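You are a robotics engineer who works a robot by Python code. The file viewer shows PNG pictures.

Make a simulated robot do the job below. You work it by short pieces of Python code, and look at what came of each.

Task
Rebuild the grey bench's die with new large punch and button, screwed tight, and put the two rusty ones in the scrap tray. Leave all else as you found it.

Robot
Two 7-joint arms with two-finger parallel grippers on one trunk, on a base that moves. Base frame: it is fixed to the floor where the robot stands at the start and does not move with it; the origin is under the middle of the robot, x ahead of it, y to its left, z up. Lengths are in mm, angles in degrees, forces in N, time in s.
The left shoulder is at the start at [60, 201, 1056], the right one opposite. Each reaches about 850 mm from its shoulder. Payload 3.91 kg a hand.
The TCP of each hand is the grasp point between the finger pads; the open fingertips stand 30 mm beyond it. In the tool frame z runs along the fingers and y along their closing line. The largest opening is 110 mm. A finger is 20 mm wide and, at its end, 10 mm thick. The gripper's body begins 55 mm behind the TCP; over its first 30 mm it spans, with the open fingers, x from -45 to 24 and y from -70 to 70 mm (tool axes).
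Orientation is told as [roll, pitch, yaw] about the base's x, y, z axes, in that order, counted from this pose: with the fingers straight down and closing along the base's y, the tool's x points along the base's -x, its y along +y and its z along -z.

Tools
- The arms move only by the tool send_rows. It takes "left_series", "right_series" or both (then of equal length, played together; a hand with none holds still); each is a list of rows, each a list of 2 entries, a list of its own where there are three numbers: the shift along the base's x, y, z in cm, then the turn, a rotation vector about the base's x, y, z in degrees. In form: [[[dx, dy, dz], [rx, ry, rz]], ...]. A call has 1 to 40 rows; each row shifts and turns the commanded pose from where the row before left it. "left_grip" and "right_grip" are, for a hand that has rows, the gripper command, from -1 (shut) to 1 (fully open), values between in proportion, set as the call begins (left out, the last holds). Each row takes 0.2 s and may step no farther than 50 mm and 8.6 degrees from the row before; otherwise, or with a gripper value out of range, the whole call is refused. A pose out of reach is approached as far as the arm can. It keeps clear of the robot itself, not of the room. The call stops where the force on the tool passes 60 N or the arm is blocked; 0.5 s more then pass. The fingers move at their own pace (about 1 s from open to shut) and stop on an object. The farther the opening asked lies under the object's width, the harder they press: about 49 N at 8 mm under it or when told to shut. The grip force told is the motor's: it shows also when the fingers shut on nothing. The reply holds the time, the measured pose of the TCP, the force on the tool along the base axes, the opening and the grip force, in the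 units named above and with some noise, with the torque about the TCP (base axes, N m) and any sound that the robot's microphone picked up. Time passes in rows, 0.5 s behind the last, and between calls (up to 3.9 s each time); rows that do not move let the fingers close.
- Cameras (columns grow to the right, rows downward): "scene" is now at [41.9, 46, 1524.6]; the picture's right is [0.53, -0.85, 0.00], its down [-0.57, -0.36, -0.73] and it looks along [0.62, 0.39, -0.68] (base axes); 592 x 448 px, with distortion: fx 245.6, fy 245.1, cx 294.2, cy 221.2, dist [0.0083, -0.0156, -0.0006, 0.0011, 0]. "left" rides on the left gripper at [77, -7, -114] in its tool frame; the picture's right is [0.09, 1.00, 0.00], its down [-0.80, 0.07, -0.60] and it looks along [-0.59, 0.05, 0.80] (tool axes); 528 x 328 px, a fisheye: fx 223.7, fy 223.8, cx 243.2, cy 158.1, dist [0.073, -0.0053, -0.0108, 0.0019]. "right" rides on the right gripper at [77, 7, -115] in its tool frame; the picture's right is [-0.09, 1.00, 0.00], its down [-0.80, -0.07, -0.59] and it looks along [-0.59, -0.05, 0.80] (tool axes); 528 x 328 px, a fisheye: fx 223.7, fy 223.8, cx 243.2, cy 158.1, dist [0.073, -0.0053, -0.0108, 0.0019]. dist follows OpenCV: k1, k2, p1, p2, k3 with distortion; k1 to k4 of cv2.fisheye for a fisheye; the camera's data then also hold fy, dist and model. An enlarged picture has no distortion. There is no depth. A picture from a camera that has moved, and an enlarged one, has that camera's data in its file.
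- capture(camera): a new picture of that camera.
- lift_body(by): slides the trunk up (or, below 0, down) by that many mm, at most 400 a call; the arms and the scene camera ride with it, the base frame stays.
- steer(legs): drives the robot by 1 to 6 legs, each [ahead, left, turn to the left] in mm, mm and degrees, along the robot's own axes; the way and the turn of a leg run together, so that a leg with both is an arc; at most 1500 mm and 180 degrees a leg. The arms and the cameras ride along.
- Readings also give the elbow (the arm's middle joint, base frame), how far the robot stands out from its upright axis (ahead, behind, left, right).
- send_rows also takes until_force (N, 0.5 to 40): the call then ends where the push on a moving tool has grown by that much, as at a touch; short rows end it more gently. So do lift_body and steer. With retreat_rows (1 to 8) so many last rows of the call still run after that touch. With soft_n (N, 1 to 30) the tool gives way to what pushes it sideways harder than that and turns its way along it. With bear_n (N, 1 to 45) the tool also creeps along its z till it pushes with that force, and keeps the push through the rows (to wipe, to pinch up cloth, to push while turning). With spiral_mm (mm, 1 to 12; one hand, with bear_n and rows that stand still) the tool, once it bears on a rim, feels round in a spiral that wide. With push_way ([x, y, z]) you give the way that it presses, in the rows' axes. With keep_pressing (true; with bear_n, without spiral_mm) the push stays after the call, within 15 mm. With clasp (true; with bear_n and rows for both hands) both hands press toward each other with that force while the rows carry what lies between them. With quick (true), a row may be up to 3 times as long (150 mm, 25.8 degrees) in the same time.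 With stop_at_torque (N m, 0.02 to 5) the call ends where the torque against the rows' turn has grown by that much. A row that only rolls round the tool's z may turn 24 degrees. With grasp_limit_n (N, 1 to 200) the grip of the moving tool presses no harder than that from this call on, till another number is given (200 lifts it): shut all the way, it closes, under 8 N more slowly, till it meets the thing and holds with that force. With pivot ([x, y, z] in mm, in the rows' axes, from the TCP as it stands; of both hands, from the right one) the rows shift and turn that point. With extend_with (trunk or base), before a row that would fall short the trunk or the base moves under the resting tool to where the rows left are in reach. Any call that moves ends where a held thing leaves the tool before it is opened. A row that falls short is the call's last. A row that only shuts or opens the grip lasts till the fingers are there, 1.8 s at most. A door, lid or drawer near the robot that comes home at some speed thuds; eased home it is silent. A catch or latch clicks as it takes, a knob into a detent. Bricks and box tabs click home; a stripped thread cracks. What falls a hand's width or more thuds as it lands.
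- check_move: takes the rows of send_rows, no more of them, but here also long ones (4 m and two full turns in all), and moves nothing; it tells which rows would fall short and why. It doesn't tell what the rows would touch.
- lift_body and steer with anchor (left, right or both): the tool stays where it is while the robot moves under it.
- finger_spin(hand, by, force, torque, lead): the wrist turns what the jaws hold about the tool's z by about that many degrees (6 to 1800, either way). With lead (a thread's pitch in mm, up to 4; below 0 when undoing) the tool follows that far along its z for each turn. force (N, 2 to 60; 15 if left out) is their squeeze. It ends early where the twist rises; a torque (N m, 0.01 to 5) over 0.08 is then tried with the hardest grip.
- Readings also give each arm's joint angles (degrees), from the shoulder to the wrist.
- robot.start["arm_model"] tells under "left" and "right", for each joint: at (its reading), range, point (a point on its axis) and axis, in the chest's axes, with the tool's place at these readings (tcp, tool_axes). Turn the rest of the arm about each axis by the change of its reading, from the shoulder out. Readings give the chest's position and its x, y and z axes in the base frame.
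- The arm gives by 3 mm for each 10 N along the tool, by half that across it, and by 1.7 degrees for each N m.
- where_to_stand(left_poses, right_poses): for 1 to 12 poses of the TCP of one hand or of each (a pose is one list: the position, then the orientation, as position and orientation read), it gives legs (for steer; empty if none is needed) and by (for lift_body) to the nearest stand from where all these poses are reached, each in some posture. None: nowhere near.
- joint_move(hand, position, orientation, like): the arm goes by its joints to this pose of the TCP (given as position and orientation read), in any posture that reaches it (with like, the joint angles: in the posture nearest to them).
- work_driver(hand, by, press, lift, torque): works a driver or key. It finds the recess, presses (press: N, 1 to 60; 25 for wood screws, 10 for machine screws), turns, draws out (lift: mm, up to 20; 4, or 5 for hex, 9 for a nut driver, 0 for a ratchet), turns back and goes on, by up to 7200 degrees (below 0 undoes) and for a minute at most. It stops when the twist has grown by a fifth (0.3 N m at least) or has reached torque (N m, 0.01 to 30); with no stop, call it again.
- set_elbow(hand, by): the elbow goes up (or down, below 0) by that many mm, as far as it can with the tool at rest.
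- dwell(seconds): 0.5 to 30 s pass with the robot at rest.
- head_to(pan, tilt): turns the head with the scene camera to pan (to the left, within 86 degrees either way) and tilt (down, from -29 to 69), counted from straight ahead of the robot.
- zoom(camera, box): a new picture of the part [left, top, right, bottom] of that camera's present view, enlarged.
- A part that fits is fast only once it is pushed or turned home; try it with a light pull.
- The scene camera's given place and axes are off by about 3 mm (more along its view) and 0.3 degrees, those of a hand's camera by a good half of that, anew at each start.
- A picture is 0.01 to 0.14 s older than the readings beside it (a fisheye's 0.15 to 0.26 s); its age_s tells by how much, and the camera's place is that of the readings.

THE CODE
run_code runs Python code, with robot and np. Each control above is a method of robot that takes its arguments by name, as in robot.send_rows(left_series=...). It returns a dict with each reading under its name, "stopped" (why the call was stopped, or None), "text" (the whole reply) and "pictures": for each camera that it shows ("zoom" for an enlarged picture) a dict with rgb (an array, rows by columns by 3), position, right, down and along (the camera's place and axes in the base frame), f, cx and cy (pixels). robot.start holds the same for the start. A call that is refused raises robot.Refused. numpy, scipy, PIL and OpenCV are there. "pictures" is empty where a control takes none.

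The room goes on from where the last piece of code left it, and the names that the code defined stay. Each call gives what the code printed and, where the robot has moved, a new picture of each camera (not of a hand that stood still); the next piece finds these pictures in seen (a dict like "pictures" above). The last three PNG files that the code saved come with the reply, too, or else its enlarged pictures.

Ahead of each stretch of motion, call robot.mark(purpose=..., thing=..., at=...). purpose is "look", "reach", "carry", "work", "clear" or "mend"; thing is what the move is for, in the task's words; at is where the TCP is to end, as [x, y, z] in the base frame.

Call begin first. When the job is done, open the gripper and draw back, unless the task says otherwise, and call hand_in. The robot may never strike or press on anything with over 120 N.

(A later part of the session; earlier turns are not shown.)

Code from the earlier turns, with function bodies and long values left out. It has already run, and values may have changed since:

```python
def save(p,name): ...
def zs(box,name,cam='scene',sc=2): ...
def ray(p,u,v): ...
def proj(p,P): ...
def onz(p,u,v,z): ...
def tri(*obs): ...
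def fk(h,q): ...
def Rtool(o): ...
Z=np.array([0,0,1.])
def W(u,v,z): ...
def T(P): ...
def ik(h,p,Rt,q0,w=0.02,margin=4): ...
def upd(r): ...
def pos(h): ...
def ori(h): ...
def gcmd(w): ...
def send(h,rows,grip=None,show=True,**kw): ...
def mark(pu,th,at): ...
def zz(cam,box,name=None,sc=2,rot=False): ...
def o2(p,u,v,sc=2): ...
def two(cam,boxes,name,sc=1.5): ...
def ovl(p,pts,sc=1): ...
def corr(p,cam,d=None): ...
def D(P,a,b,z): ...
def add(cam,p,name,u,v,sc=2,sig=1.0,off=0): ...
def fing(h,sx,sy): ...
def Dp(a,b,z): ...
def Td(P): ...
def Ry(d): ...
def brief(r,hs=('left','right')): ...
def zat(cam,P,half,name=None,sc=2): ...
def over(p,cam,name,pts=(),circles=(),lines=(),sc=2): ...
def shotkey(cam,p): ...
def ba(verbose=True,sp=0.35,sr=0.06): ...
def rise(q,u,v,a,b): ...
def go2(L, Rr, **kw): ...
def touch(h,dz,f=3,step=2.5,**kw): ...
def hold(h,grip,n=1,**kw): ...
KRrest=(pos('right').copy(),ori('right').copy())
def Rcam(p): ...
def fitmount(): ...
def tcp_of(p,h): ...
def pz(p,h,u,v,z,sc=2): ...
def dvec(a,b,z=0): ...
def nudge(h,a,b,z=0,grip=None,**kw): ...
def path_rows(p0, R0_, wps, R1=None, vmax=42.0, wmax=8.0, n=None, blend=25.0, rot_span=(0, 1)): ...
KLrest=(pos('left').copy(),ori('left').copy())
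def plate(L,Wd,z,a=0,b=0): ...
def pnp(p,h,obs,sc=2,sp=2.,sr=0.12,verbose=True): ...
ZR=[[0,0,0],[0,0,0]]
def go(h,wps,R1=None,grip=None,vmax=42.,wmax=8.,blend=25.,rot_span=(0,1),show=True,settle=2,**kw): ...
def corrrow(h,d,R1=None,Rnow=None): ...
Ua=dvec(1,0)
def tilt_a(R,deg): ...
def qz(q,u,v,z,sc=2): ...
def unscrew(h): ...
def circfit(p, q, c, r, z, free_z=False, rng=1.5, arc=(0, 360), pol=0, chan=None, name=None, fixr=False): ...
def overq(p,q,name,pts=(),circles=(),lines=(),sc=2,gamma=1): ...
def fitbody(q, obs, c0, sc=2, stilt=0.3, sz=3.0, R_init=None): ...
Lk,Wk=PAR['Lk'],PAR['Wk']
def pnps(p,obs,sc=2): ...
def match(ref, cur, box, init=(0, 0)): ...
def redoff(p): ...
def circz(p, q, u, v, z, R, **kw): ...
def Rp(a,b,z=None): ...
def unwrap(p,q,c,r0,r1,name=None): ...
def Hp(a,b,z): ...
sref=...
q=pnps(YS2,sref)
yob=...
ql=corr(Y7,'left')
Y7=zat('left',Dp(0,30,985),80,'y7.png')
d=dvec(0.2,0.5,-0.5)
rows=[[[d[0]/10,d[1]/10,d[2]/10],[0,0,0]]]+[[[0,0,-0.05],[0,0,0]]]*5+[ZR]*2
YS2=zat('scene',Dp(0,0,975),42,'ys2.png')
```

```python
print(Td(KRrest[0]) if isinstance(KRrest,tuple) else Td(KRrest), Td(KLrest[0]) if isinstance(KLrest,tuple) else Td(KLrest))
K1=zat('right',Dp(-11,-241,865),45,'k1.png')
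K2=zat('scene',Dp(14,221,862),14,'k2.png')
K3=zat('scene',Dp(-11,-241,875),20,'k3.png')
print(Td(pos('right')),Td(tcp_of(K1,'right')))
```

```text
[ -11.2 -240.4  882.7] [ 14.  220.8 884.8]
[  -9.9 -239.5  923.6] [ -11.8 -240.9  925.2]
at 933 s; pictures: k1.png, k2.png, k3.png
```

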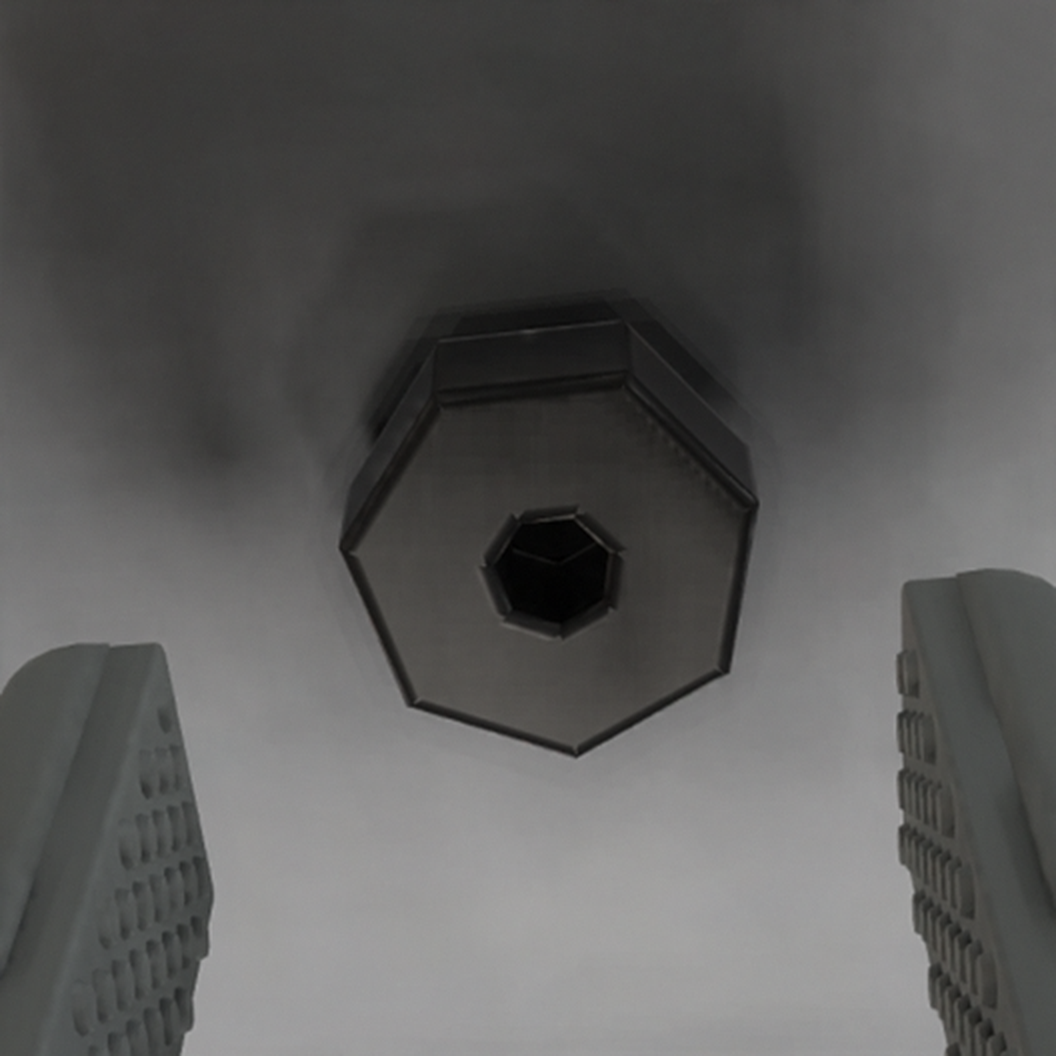

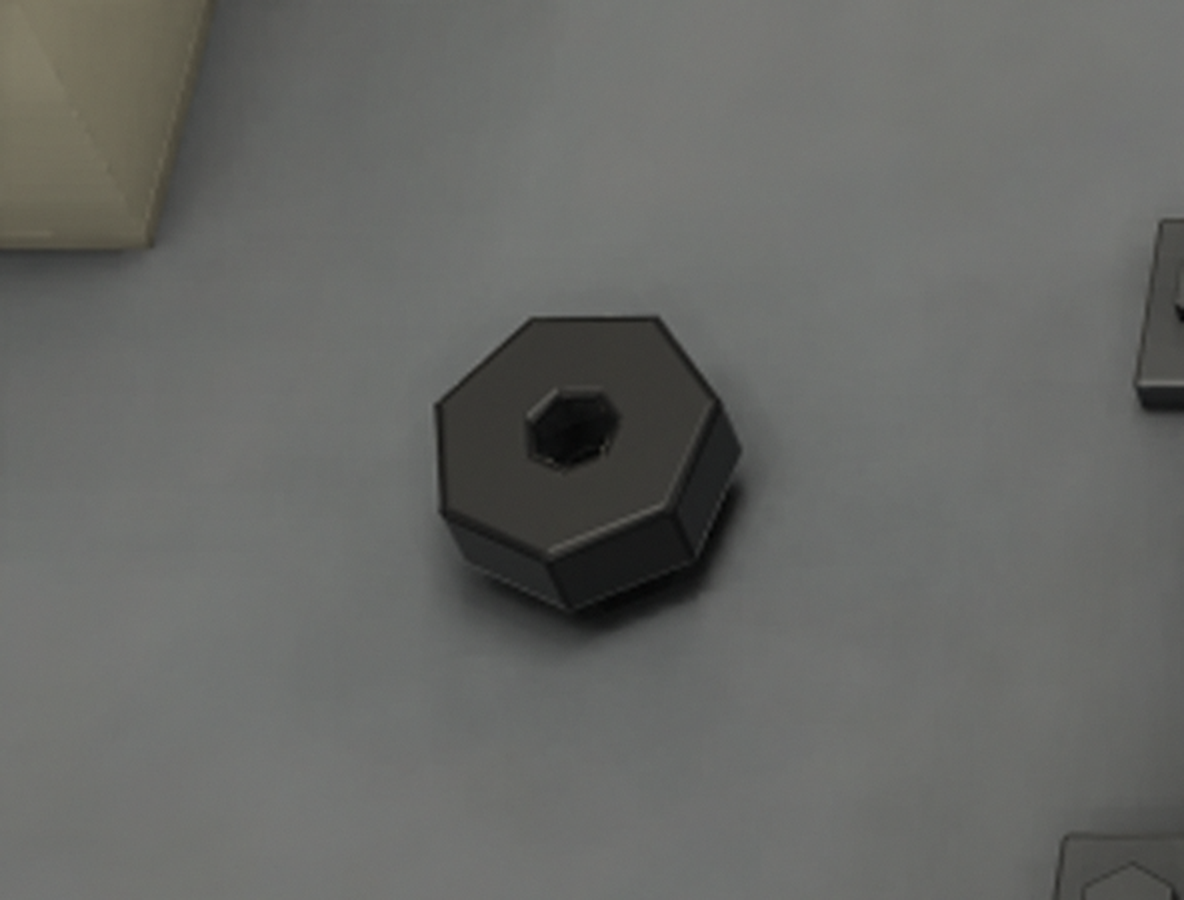

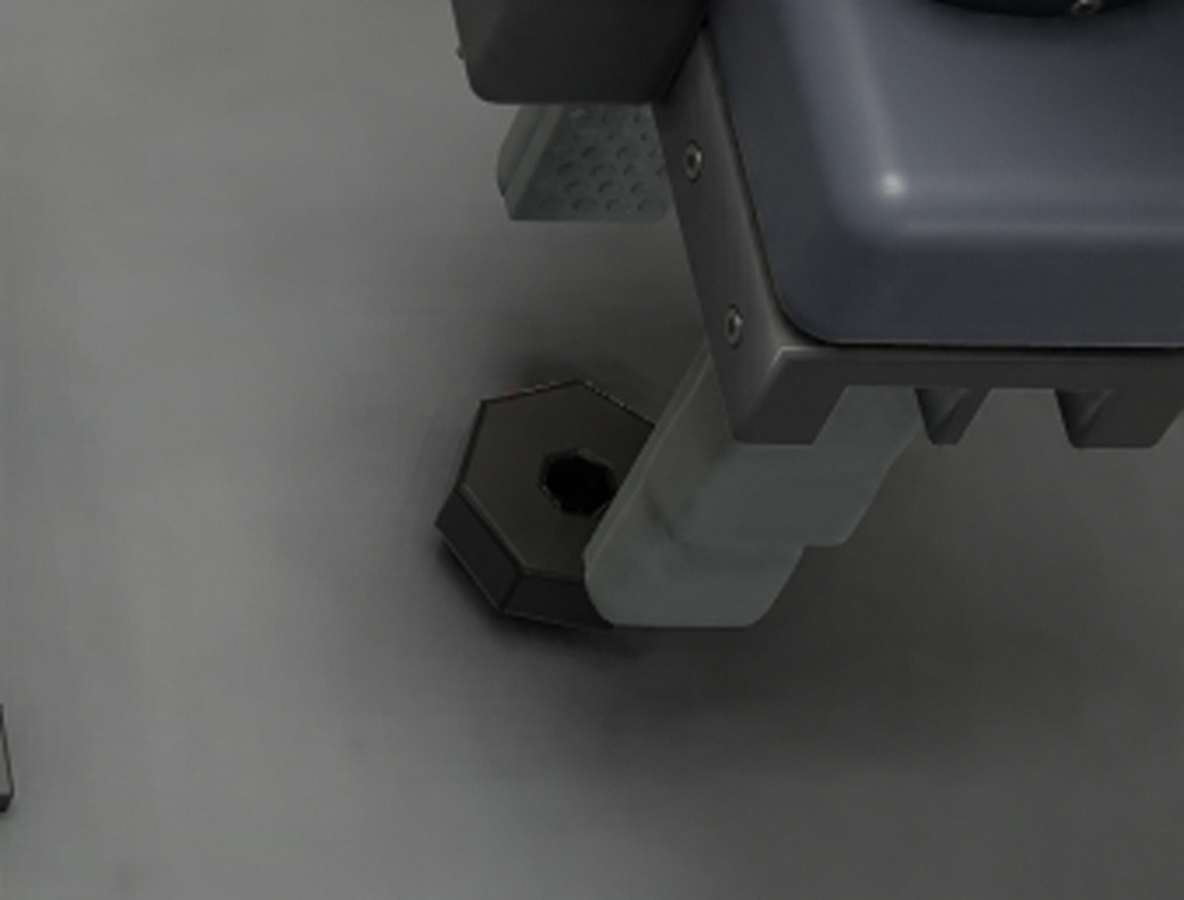

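```python
qk=corr(K1,'right')
vs=[(342,548),(436,392),(628,372),(758,502),(728,673),(576,757),(411,707)]
for z in (868,869,870):
    pts=np.array([Td(qz(qk,u,v,z)) for u,v in vs]); c=pts.mean(0); print(z,c,np.round(np.linalg.norm(pts[:,:2]-c[:2],axis=1),1), np.round(np.degrees(np.arctan2(pts[:,1]-c[1],pts[:,0]-c[0]))))
qs=corr(K2,'scene')
vs=[(435,405),(532,318),(657,317),(720,402),(672,511),(550,558),(441,514)]
for z in (868,870):
    pts=np.array([Td(qz(qs,u,v,z)) for u,v in vs]); c=pts.mean(0); print(z,c,np.round(np.linalg.norm(pts[:,:2]-c[:2],axis=1),1), np.round(np.degrees(np.arctan2(pts[:,1]-c[1],pts[:,0]-c[0]))))
qs=corr(K3,'scene'); print(Td(qz(qs,577,482,869)))
q=pnps(YS2,[('base_top_FL',35,833),('base_top_FR',1146,838),('pillarL',118,427),('pillarR',1075,431)])
for u,v in ((353,402),(842,406)): print('stud',Td(qz(q,u,v,996.4)),rise(q,u,v,0,np.sign(600-u)*58.1-0.6))
fitbody(q,[((Wk,Lk,0),297,336),((Wk,-Lk,0),904,340),((-Wk,Lk,0),279,527),((-Wk,-Lk,0),917,531),((-Wk,Lk,-11.3),283,555),((-Wk,-Lk,-11.3),915,558)],Dp(0,0,984.2),sz=1)
```

```text
868 [ -12.8 -240.8  868. ] [15.9 16.1 16.  16.  15.9 16.  16. ] [ -12.  -64. -115. -166.  141.   90.   40.]
869 [ -12.8 -241.3  869. ] [15.8 16.  16.  15.9 15.8 15.9 15.9] [ -12.  -64. -115. -166.  141.   90.   40.]
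870 [ -12.9 -241.7  870. ] [15.7 15.9 15.9 15.8 15.7 15.8 15.8] [ -12.  -64. -115. -166.  141.   90.   40.]
868 [ 13.  221.5 868. ] [15.9 15.8 15.7 15.8 15.8 15.4 15.9] [  78.   27.  -25.  -76. -128. -178.  130.]
870 [ 11.9 220.8 870. ] [15.8 15.7 15.7 15.7 15.8 15.4 15.8] [  78.   27.  -25.  -76. -128. -178.  130.]
[ -12.2 -240.3  869. ]
scene fit [-0.85, 0.15, -0.24, 0.02, 0.03, -0.08] 2.9
stud [ -0.5  57.2 996.4] [  0.   57.3 995.6]
stud [ -1.  -58.7 996.4] [ -0.  -58.8 995. ]
body [0.01, -1.14, 983.55] rot(a,b,z) [-0.17, 0.07, -0.22] res 1.7
at 933 s; pictures: none, as the robot has not moved
```

```python
mark('clear','yellow top plate',Dp(-1.5,-2.8,1004))
r=hold('left',74,1)
PKR2=pos('right')+dvec(-1.4,0,0); PKR2[2]=883.3
mark('reach','right knob',PKR2)
pl=pos('left')
r=go2(dict(wps=[pl+Z*72,Dp(12,221,1076),Dp(12,221,930)],R1=Ry(-90),blend=32.),
      dict(wps=[PKR2],R1=Ry(90),delay=5))
K1=zat('right',Dp(-12.8,-241,865),60,'k1.png')
K2=zat('left',Dp(12.5,221,865),45,'k2.png')
YS2=zat('scene',Dp(0,0,975),42,'ys2.png')
print(Td(tcp_of(K1,'right')),Td(tcp_of(K2,'left')))
```

```text
t=934.4 stopped=None
 left abz=[  -1.4   -2.8 1004.3] ori=[0.1, 0.4, -75.1] F=[-0.7, -0.7, -0.1] M=[-0.01, -0.03, -0.01] w=73.9 gf=0.1 j=[-47, 33, -15, 99, -9, 59, -50]
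 left joints allow a turn about the tool's z of: [160.0, -280.0]
t=937.5 stopped=None
 left abz=[ 12.3 220.7 927.9] ori=[0.1, -0.7, -75.0] F=[-1.1, -0.5, -0.5] M=[0.01, 0.02, 0.03] w=73.9 gf=0.1 j=[-21, 26, -25, 113, -12, 43, -82]
 right abz=[ -12.8 -239.   883.9] ori=[0.0, -0.1, 105.1] F=[-0.3, -0.1, 1.4] M=[0.03, 0.03, -0.02] w=46.0 gf=0.1 j=[-7, 27, -14, 119, -24, 34, -74]
 left joints allow a turn about the tool's z of: [110.0, -320.0] | right joints allow a turn about the tool's z of: [330.0, -120.0]
[ -13.7 -240.5  883.4] [ 13.1 220.9 928.2]
at 938 s; pictures: scene, right, left, k1.png, k2.png, ys2.png
```

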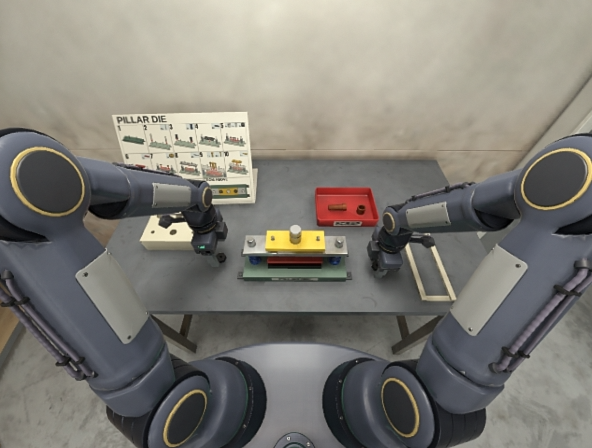

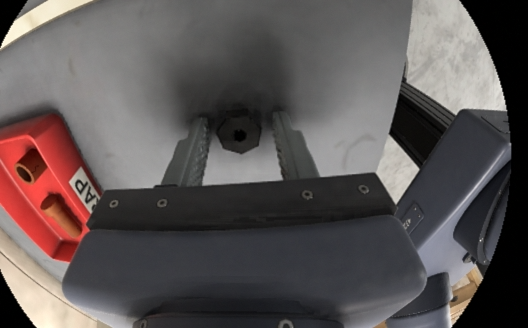

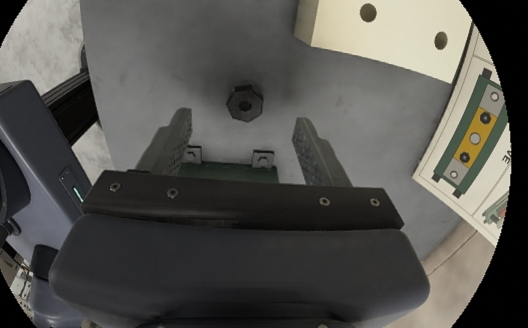

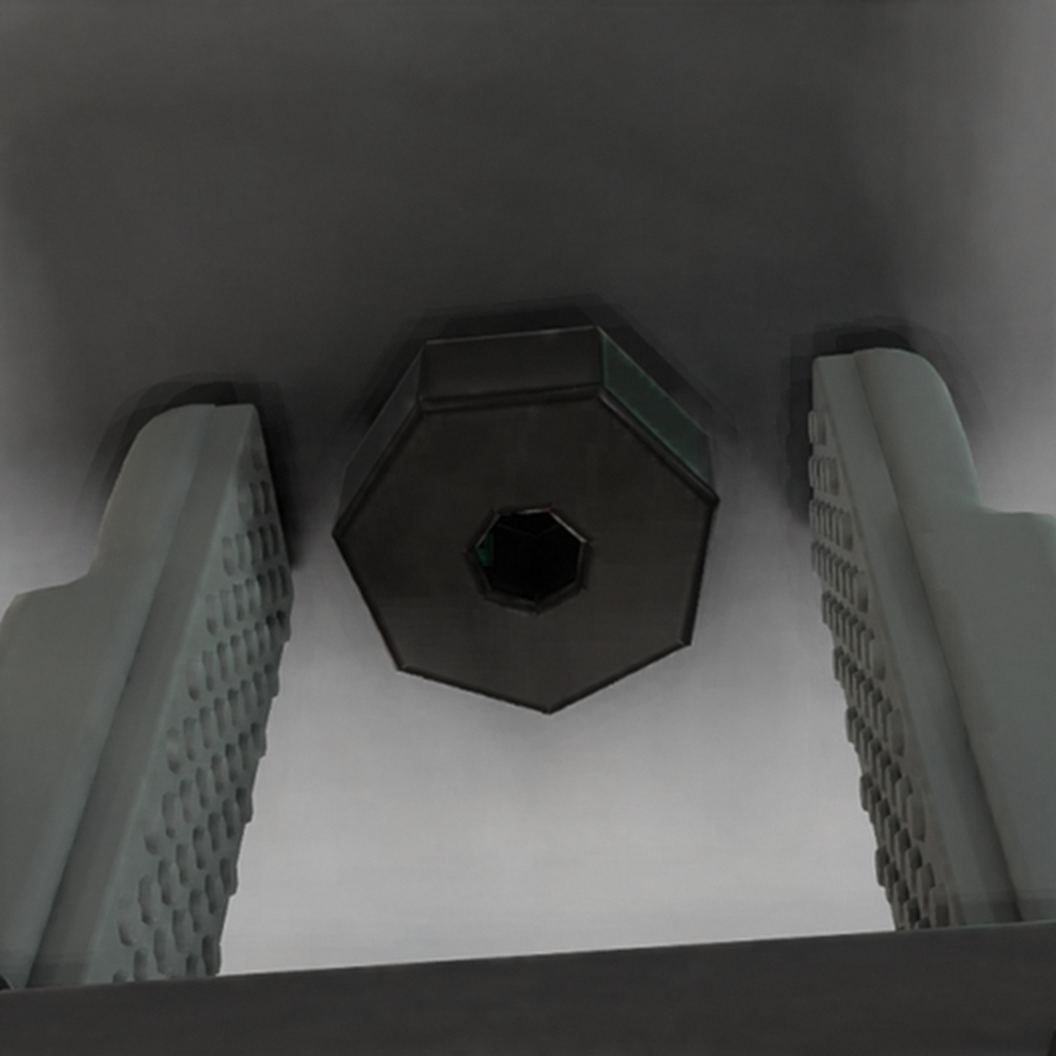

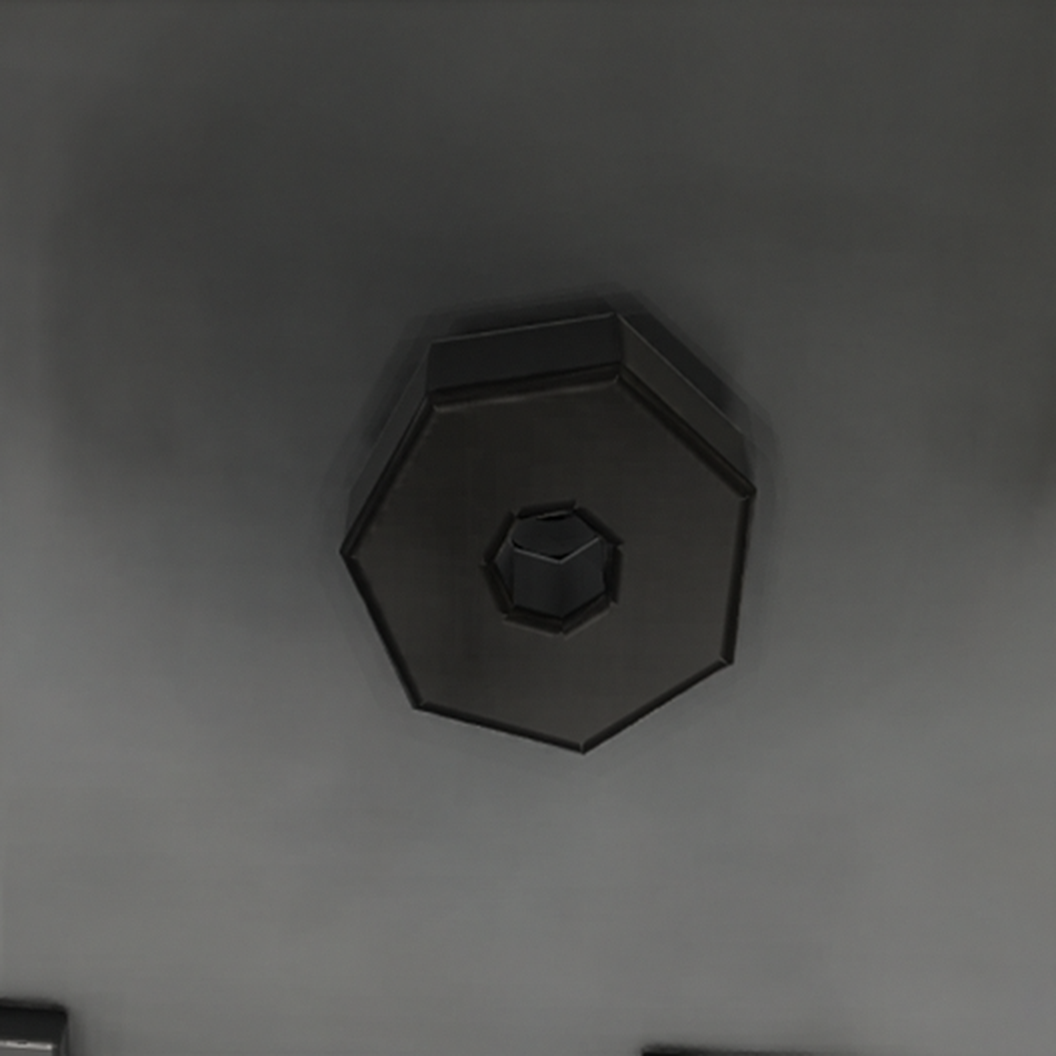

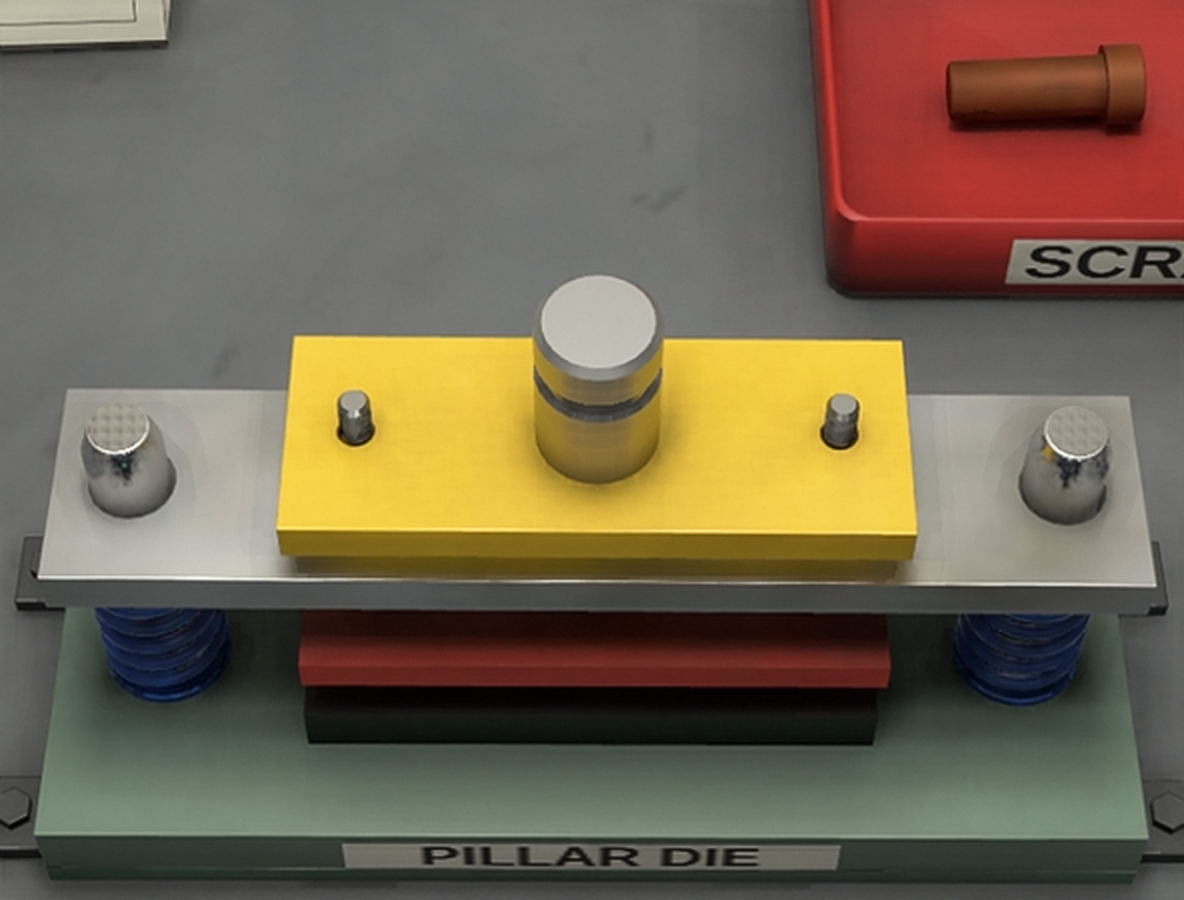

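```python
SH=zz('scene',[105,105,265,210],'sh.png')
SH2=zz('scene',[170,145,260,205],'sh2.png')
YLEVEL=YS2
```

```text
at 938 s; pictures: sh.png, sh2.png
```

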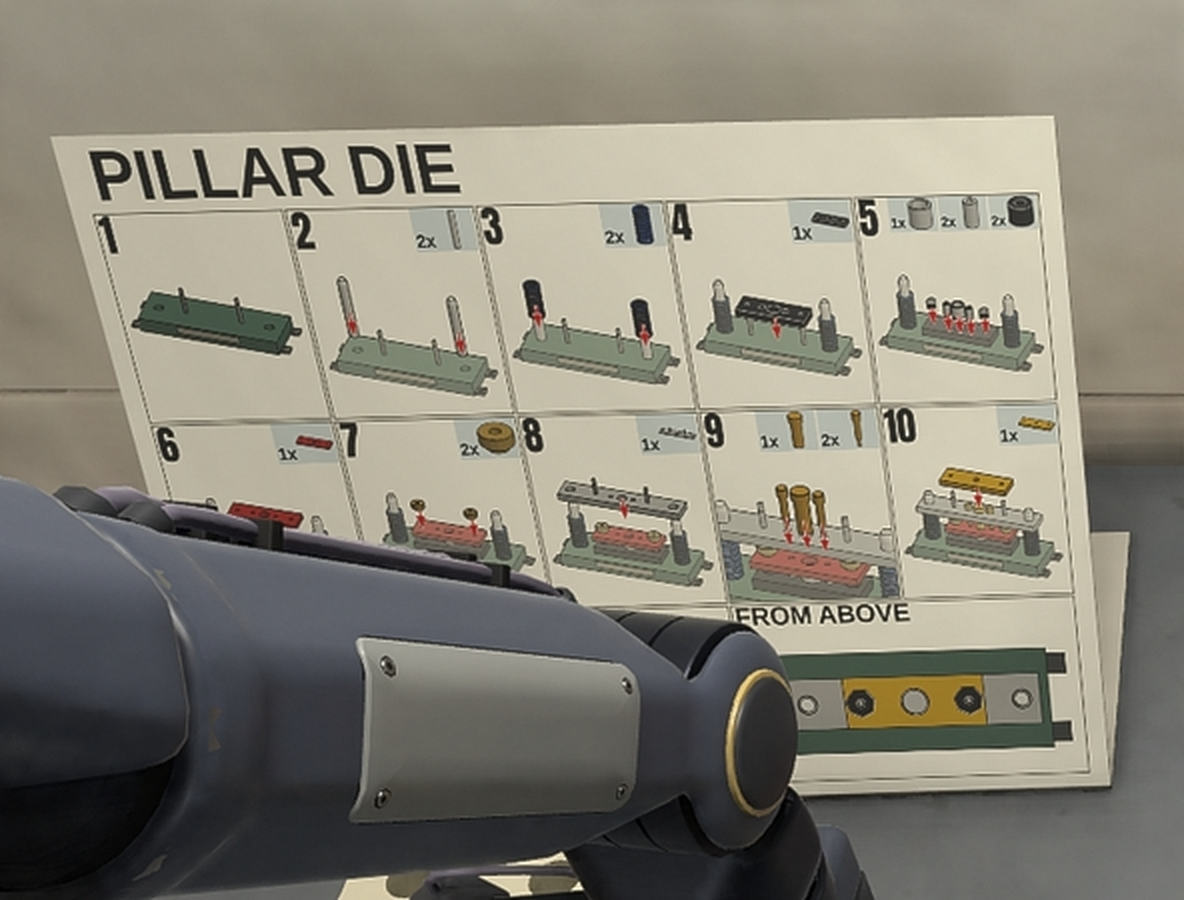

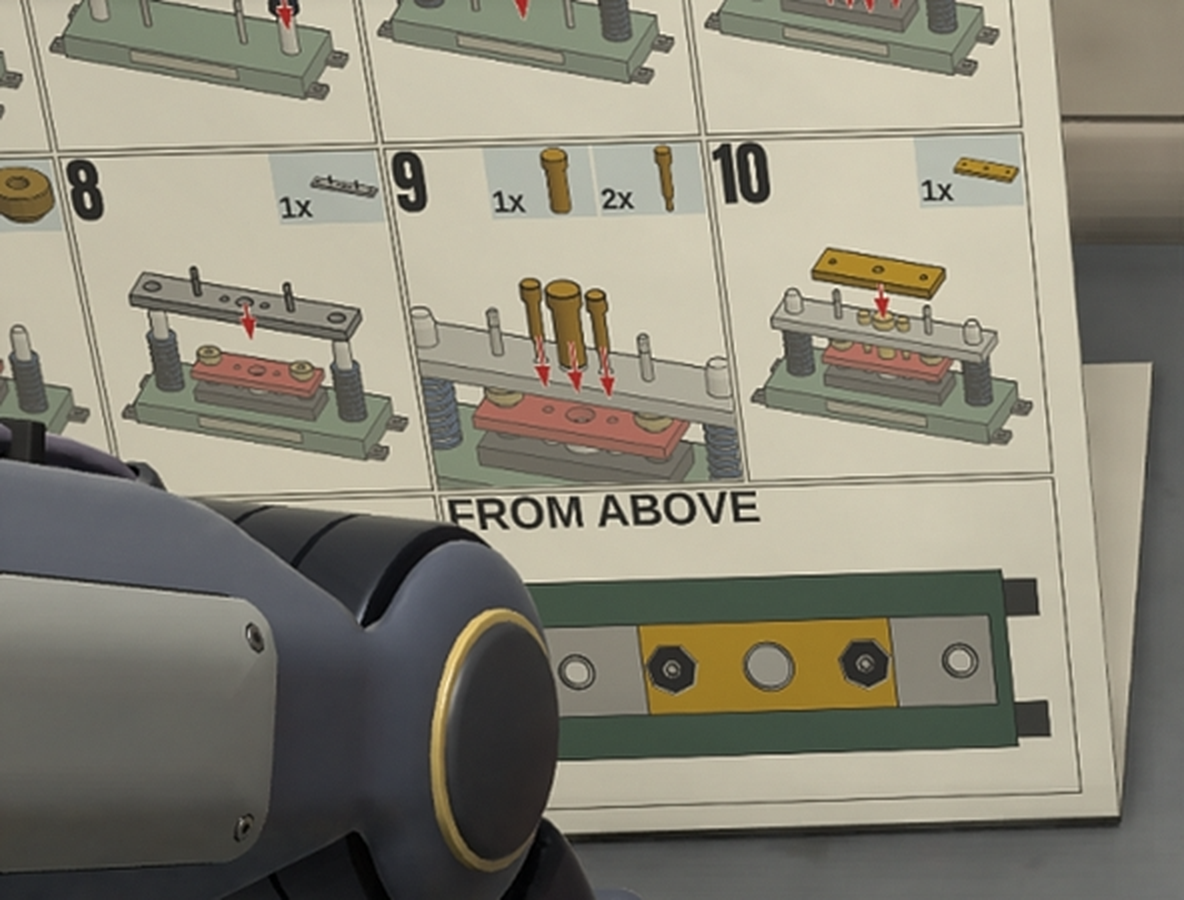

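```python
r=hold('right',0,1,grasp_limit_n=25)
r=hold('right',0,2) if r['right_grasp_force']<15 else r
K1=zat('right',Dp(-12.8,-241,865),60,'k1.png')
print(Td(tcp_of(K1,'right')))
pr=pos('right')
assert 26<r['right_grip_width']<33
tg=Dp(0.0,-57.8,1038)
mark('carry','right knob',Dp(0,-58.7,1024))
r=go('right',[pr+Z*150,Dp(0,-90,1050),tg],Ry(90),blend=60.,settle=3)
K3=zat('right',Dp(0,-58.7,1005),75,'k3.png')
KS=zat('scene',Dp(0,-58,1000),22,'ks.png')
print(Td(tcp_of(K3,'right')))
```

```text
t=938.9 stopped=None
 right abz=[ -12.5 -238.9  883.5] ori=[0.2, -0.2, 105.1] F=[0.4, 0.7, 1.9] M=[0.02, -0.01, -0.02] w=31.0 gf=24.2 j=[-7, 27, -13, 119, -24, 34, -75]
 right joints allow a turn about the tool's z of: [330.0, -120.0]
[ -13.6 -240.1  882.9]
t=942.2 stopped=None
 right abz=[   1.9  -56.8 1037.6] ori=[0.1, 0.1, 105.1] F=[0.0, -1.0, -0.2] M=[0.0, -0.01, 0.05] w=31.0 gf=23.7 j=[-30, 24, 0, 101, -19, 66, -49]
 right joints allow a turn about the tool's z of: [300.0, -130.0]
[  -1.7  -58.7 1038.5]
at 942 s; pictures: scene, right, k1.png, k3.png, ks.png
```

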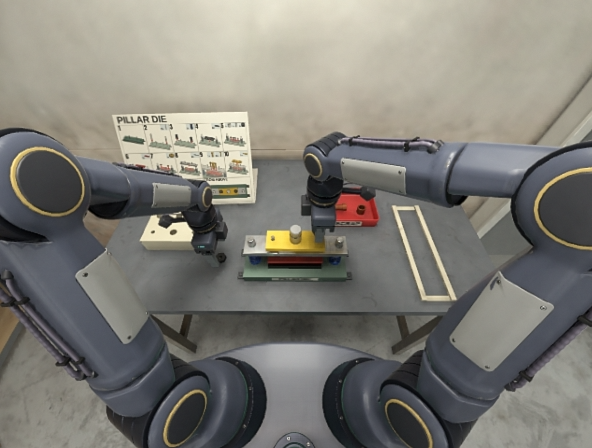

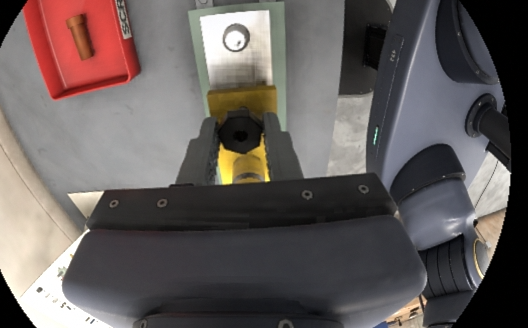

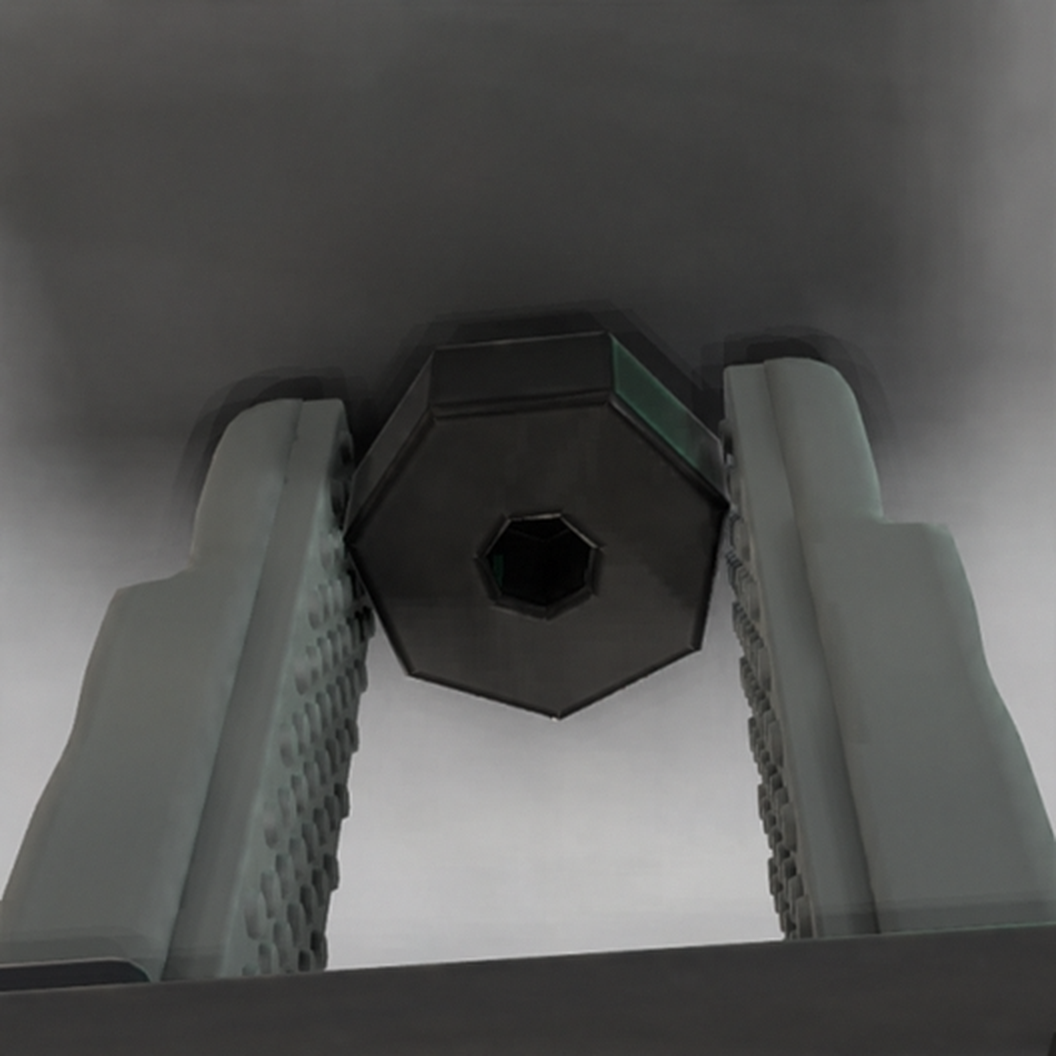

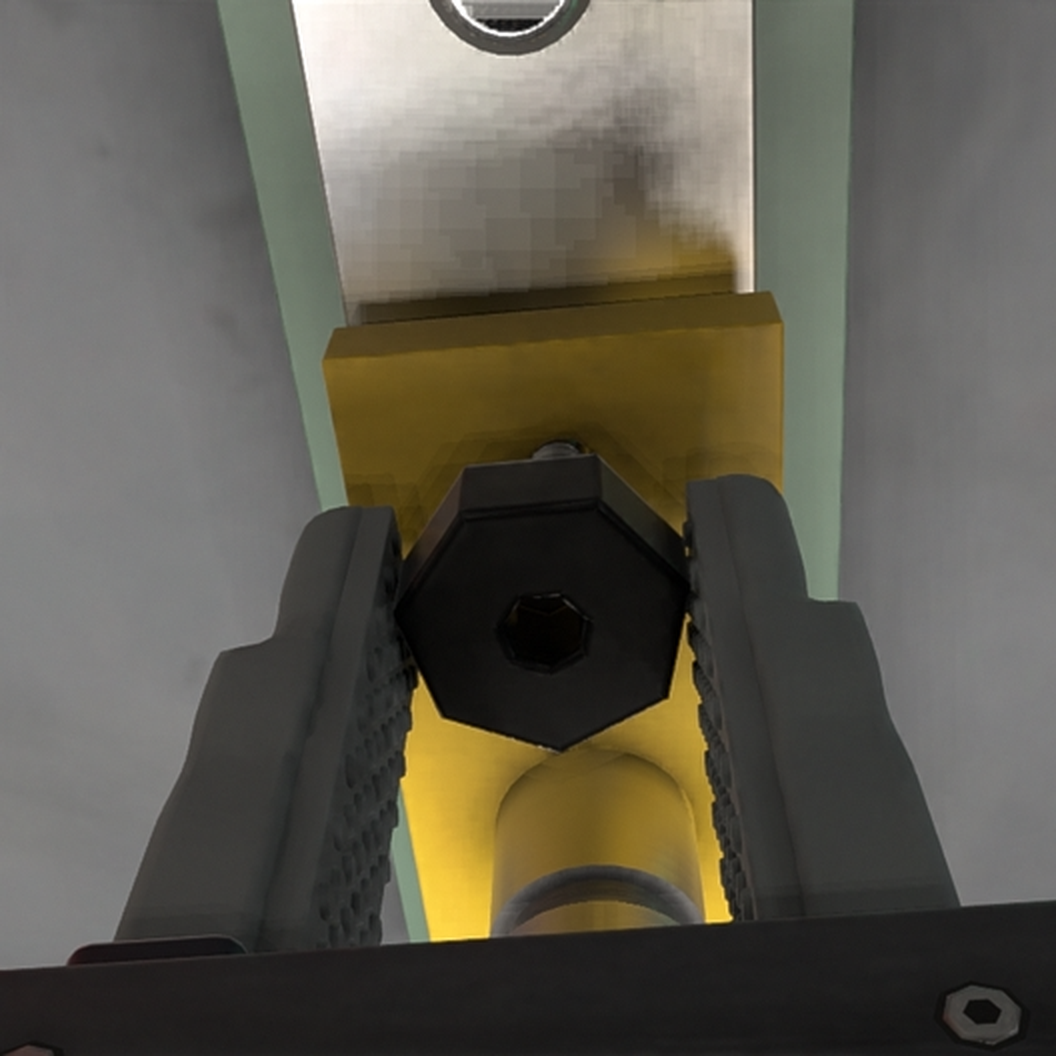

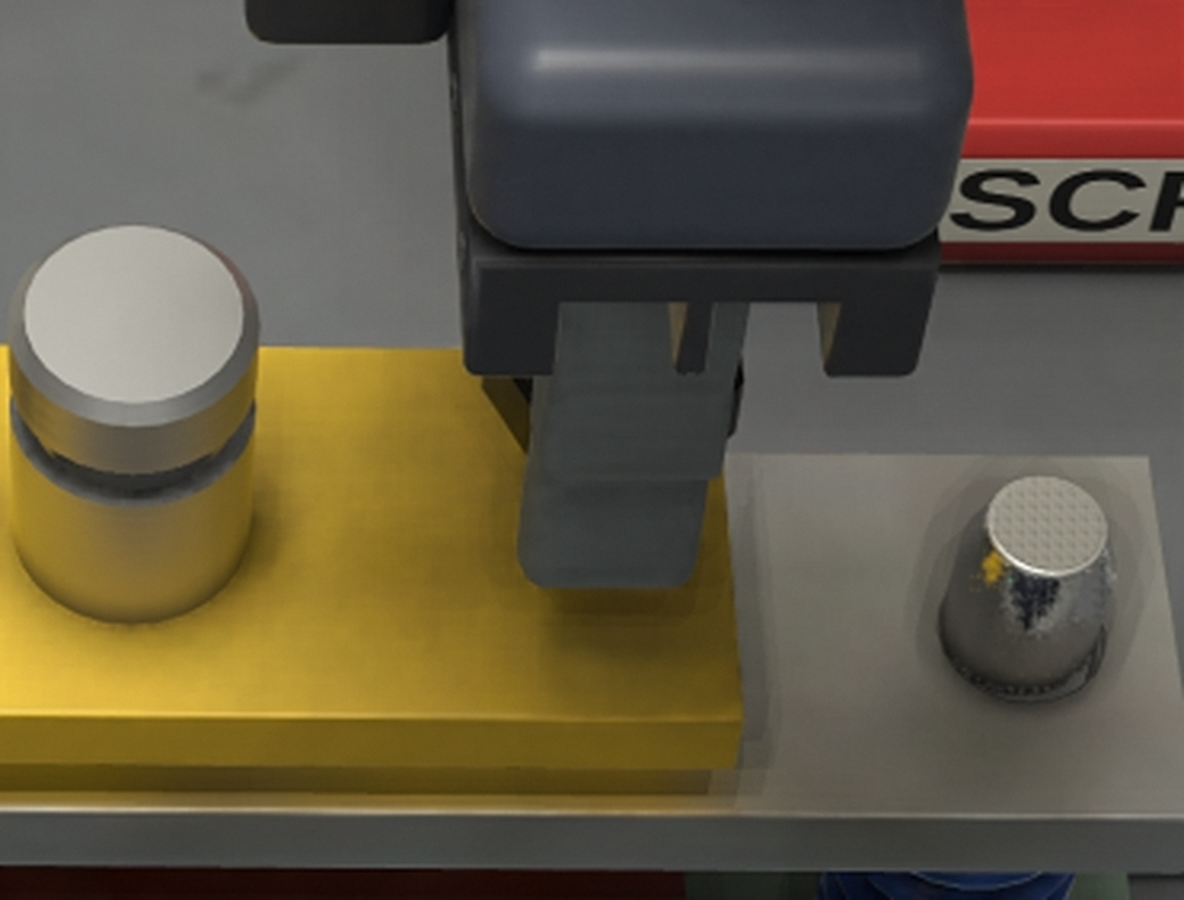

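```python
def hept(q,vs,z0):
    f=lambda z:np.array([Td(qz(q,u,v,z)) for u,v in vs])
    def rad(z):
        pts=np.array([qz(q,u,v,z) for u,v in vs]); c=pts.mean(0); return np.linalg.norm(pts-c,axis=1).mean()
    zs_=np.linspace(z0-4,z0+4,81); z=zs_[np.argmin([abs(rad(z)-16) for z in zs_])]
    pts=np.array([qz(q,u,v,z0) for u,v in vs]); c=pts.mean(0)
    print('hept',np.round(Td(c),2),'R',np.round(np.linalg.norm(pts-c,axis=1),1),'z for R16',round(z,1)); return c
q1=corr(K1,'right'); vs1=[(346,541),(432,405),(612,391),(728,505),(700,650),(558,720),(411,675)]
c=hept(q1,vs1,868.3); print('in hand',Td(c)-Td(tcp_of(K1,'right')))
q=corr(K3,'right')
vs=[(394,612),(461,510),(599,499),(690,585),(669,698),(561,752),(441,717)]
c=hept(q,vs,1038.5-14.6)
for z in (983.5,984.2,985.5):
    e1=qz(q,322,360,z); e2=qz(q,783,322,z); print(z,Td(e1),Td(e2),np.linalg.norm(e1-e2),Td((e1+e2)/2+dvec(0,17)))
print('stud rim',Td(qz(q,559,440,984.2)))
K4=zz('right',[190,0,300,110],'k4.png')
```

```text
hept [ -13.7 -241.4  868.3] R [15.7 16.1 15.9 15.7 15.8 15.9 15.7] z for R16 866.9
in hand [ -0.1  -1.3 -14.6]
hept [  -1.7  -60.2 1023.9] R [15.8 15.9 15.8 15.8 16.  16.  16. ] z for R16 1023.1
983.5 [ 24.4 -76.6 983.5] [-31.6 -76.2 983.5] 55.948711862602885 [ -3.6 -59.4 983.5]
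984.2 [ 24.2 -76.9 984.2] [-31.5 -76.5 984.2] 55.718405584514834 [ -3.6 -59.7 984.2]
985.5 [ 24.  -77.3 985.5] [-31.3 -76.9 985.5] 55.29069392520858 [ -3.7 -60.1 985.5]
stud rim [ -3.5 -64.  984.2]
at 942 s; pictures: k4.png
```

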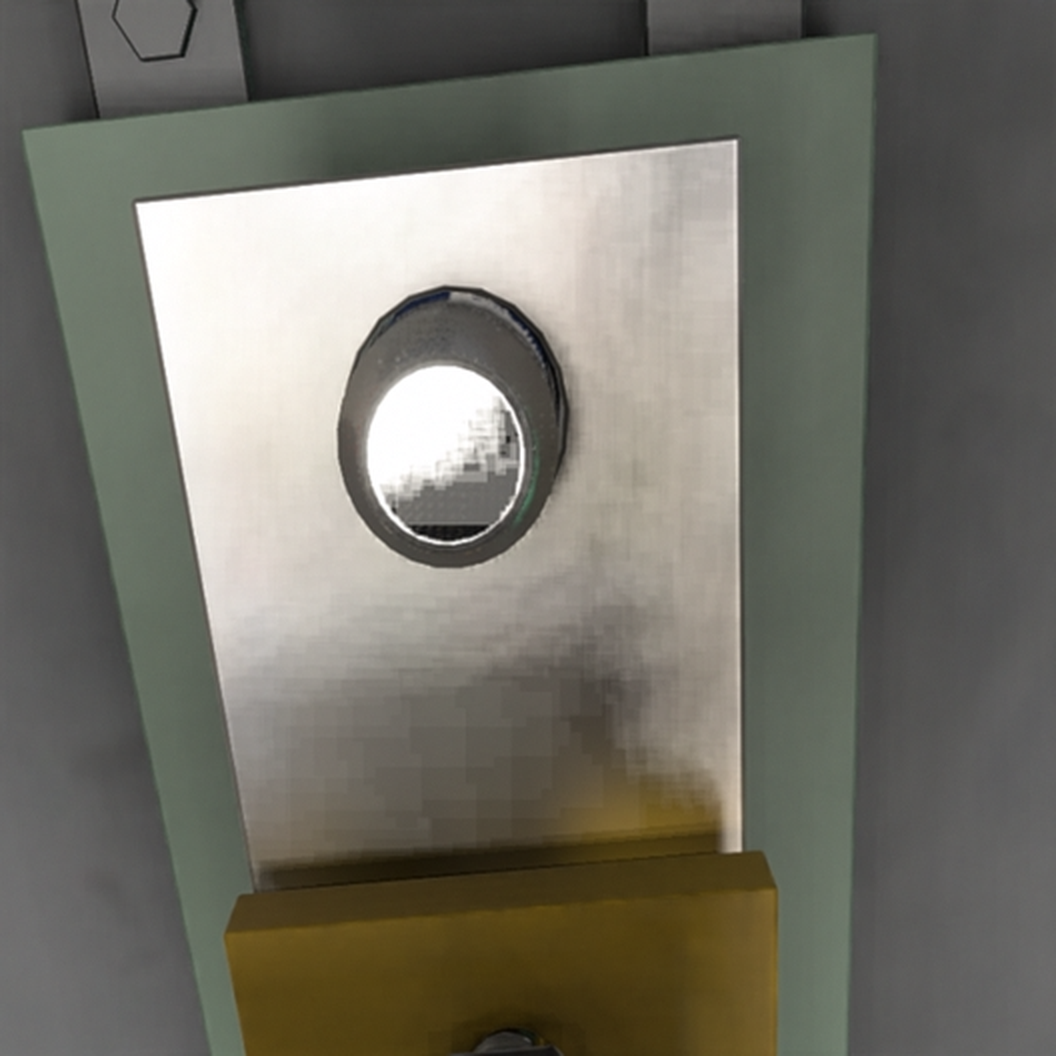

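```python
d=dvec(-1.9,0.4,-3.5)
r=send('right',[corrrow('right',d),ZR,ZR])
K3=zat('right',Dp(0,-58.7,1005),75,'k3.png')
print(Td(tcp_of(K3,'right')))
```

```text
t=942.9 stopped=None
 right abz=[  -1.2  -58.8 1034.2] ori=[0.1, 0.1, 105.1] F=[0.1, -0.2, 0.6] M=[-0.01, 0.01, 0.03] w=31.0 gf=24.1 j=[-30, 24, 0, 102, -19, 65, -49]
 right joints allow a turn about the tool's z of: [300.0, -130.0]
[  -3.2  -58.9 1034.8]
at 943 s; pictures: scene, right, k3.png
```

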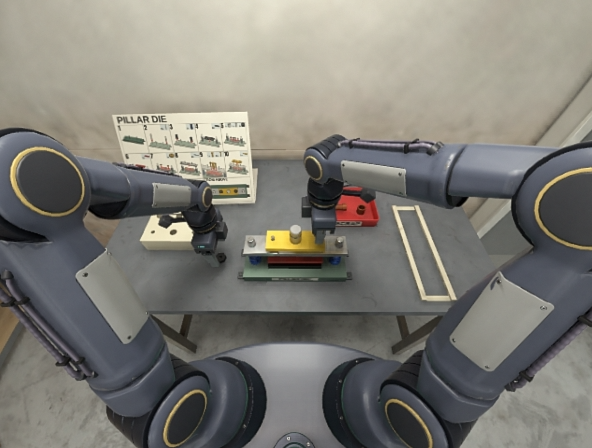

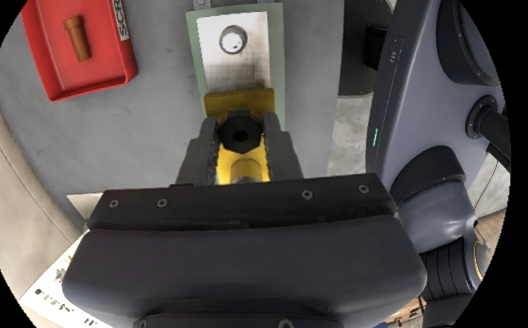

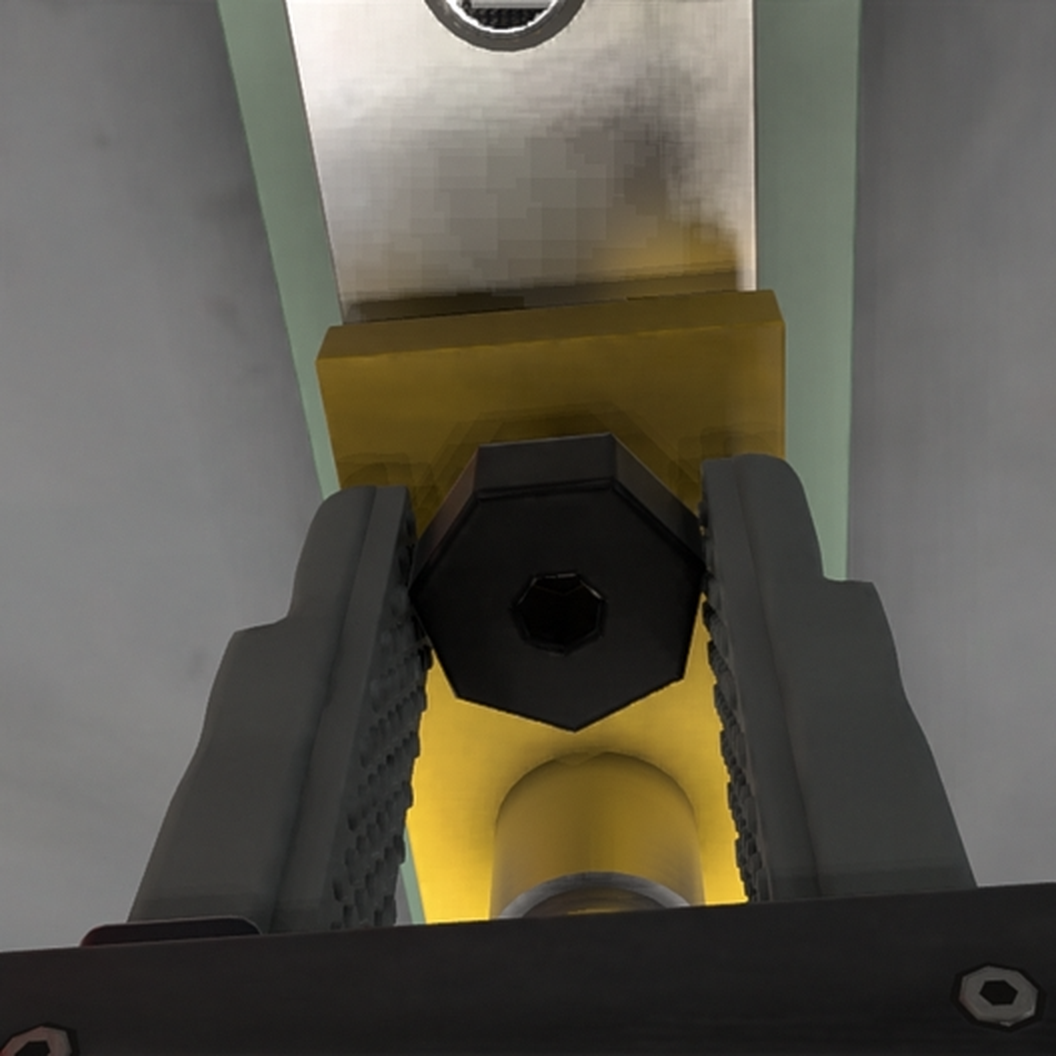

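```python
q=corr(K3,'right')
vs=[(409,592),(476,489),(614,478),(705,564),(684,678),(576,732),(456,697)]
c=hept(q,vs,1034.8-14.8)
e1=qz(q,316,362,984.2); e2=qz(q,784,322,984.2); st=(e1+e2)/2+dvec(0,17); print(Td(st),np.linalg.norm(e1-e2))
off=st-c; off[2]=0; print('off',off@Ua if False else Td(st)-Td(c))
if np.linalg.norm(off)<1.2:
    rows=[corrrow('right',off-Z*1.5)]+[[[0,0,-0.12],[0,0,0]]]*11
    r=send('right',rows,until_force=4)
    K3=zat('right',Dp(0,-58.7,1000),75,'k3.png'); print(Td(tcp_of(K3,'right')))
    KS=zat('scene',Dp(0,-58,1000),22,'ks.png')
```

```text
hept [  -3.1  -60.4 1020. ] R [15.8 16.  15.8 15.8 16.  16.  16. ] z for R16 1019.2
[ -3.  -58.7 984.2] 55.7087851193018
off [  0.2   1.6 -35.8]
at 943 s; pictures: none, as the robot has not moved
```

```python
rows=[corrrow('right',dvec(0.1,1.4,-0.5)),corrrow('right',dvec(0,0,-1))]+[[[0,0,-0.12],[0,0,0]]]*11
r=send('right',rows,until_force=4)
K3=zat('right',Dp(0,-58.7,1000),75,'k3.png'); print(Td(tcp_of(K3,'right')))
KS=zat('scene',Dp(0,-58,1000),22,'ks.png')
```

```text
t=945.8 stopped=stopped in row 12 (right hand): the force on the tool changed by as much as was asked; the commanded pose now lies on the row's line, as far along as the tool got
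 right abz=[  -0.1  -57.3 1023.3] ori=[0.1, 0.1, 105.1] F=[2.3, 0.4, -1.9] M=[-0.01, 0.01, 0.01] w=31.0 gf=24.1 j=[-29, 25, 0, 103, -19, 63, -49]
 right joints allow a turn about the tool's z of: [290.0, -160.0] | stopped in row 12 (right hand): the force on the tool changed by as much as was asked; the commanded pose now lies on the row's line, as far along as the tool got
[  -2.9  -59.1 1023.2]
at 946 s; pictures: scene, right, k3.png, ks.png
```

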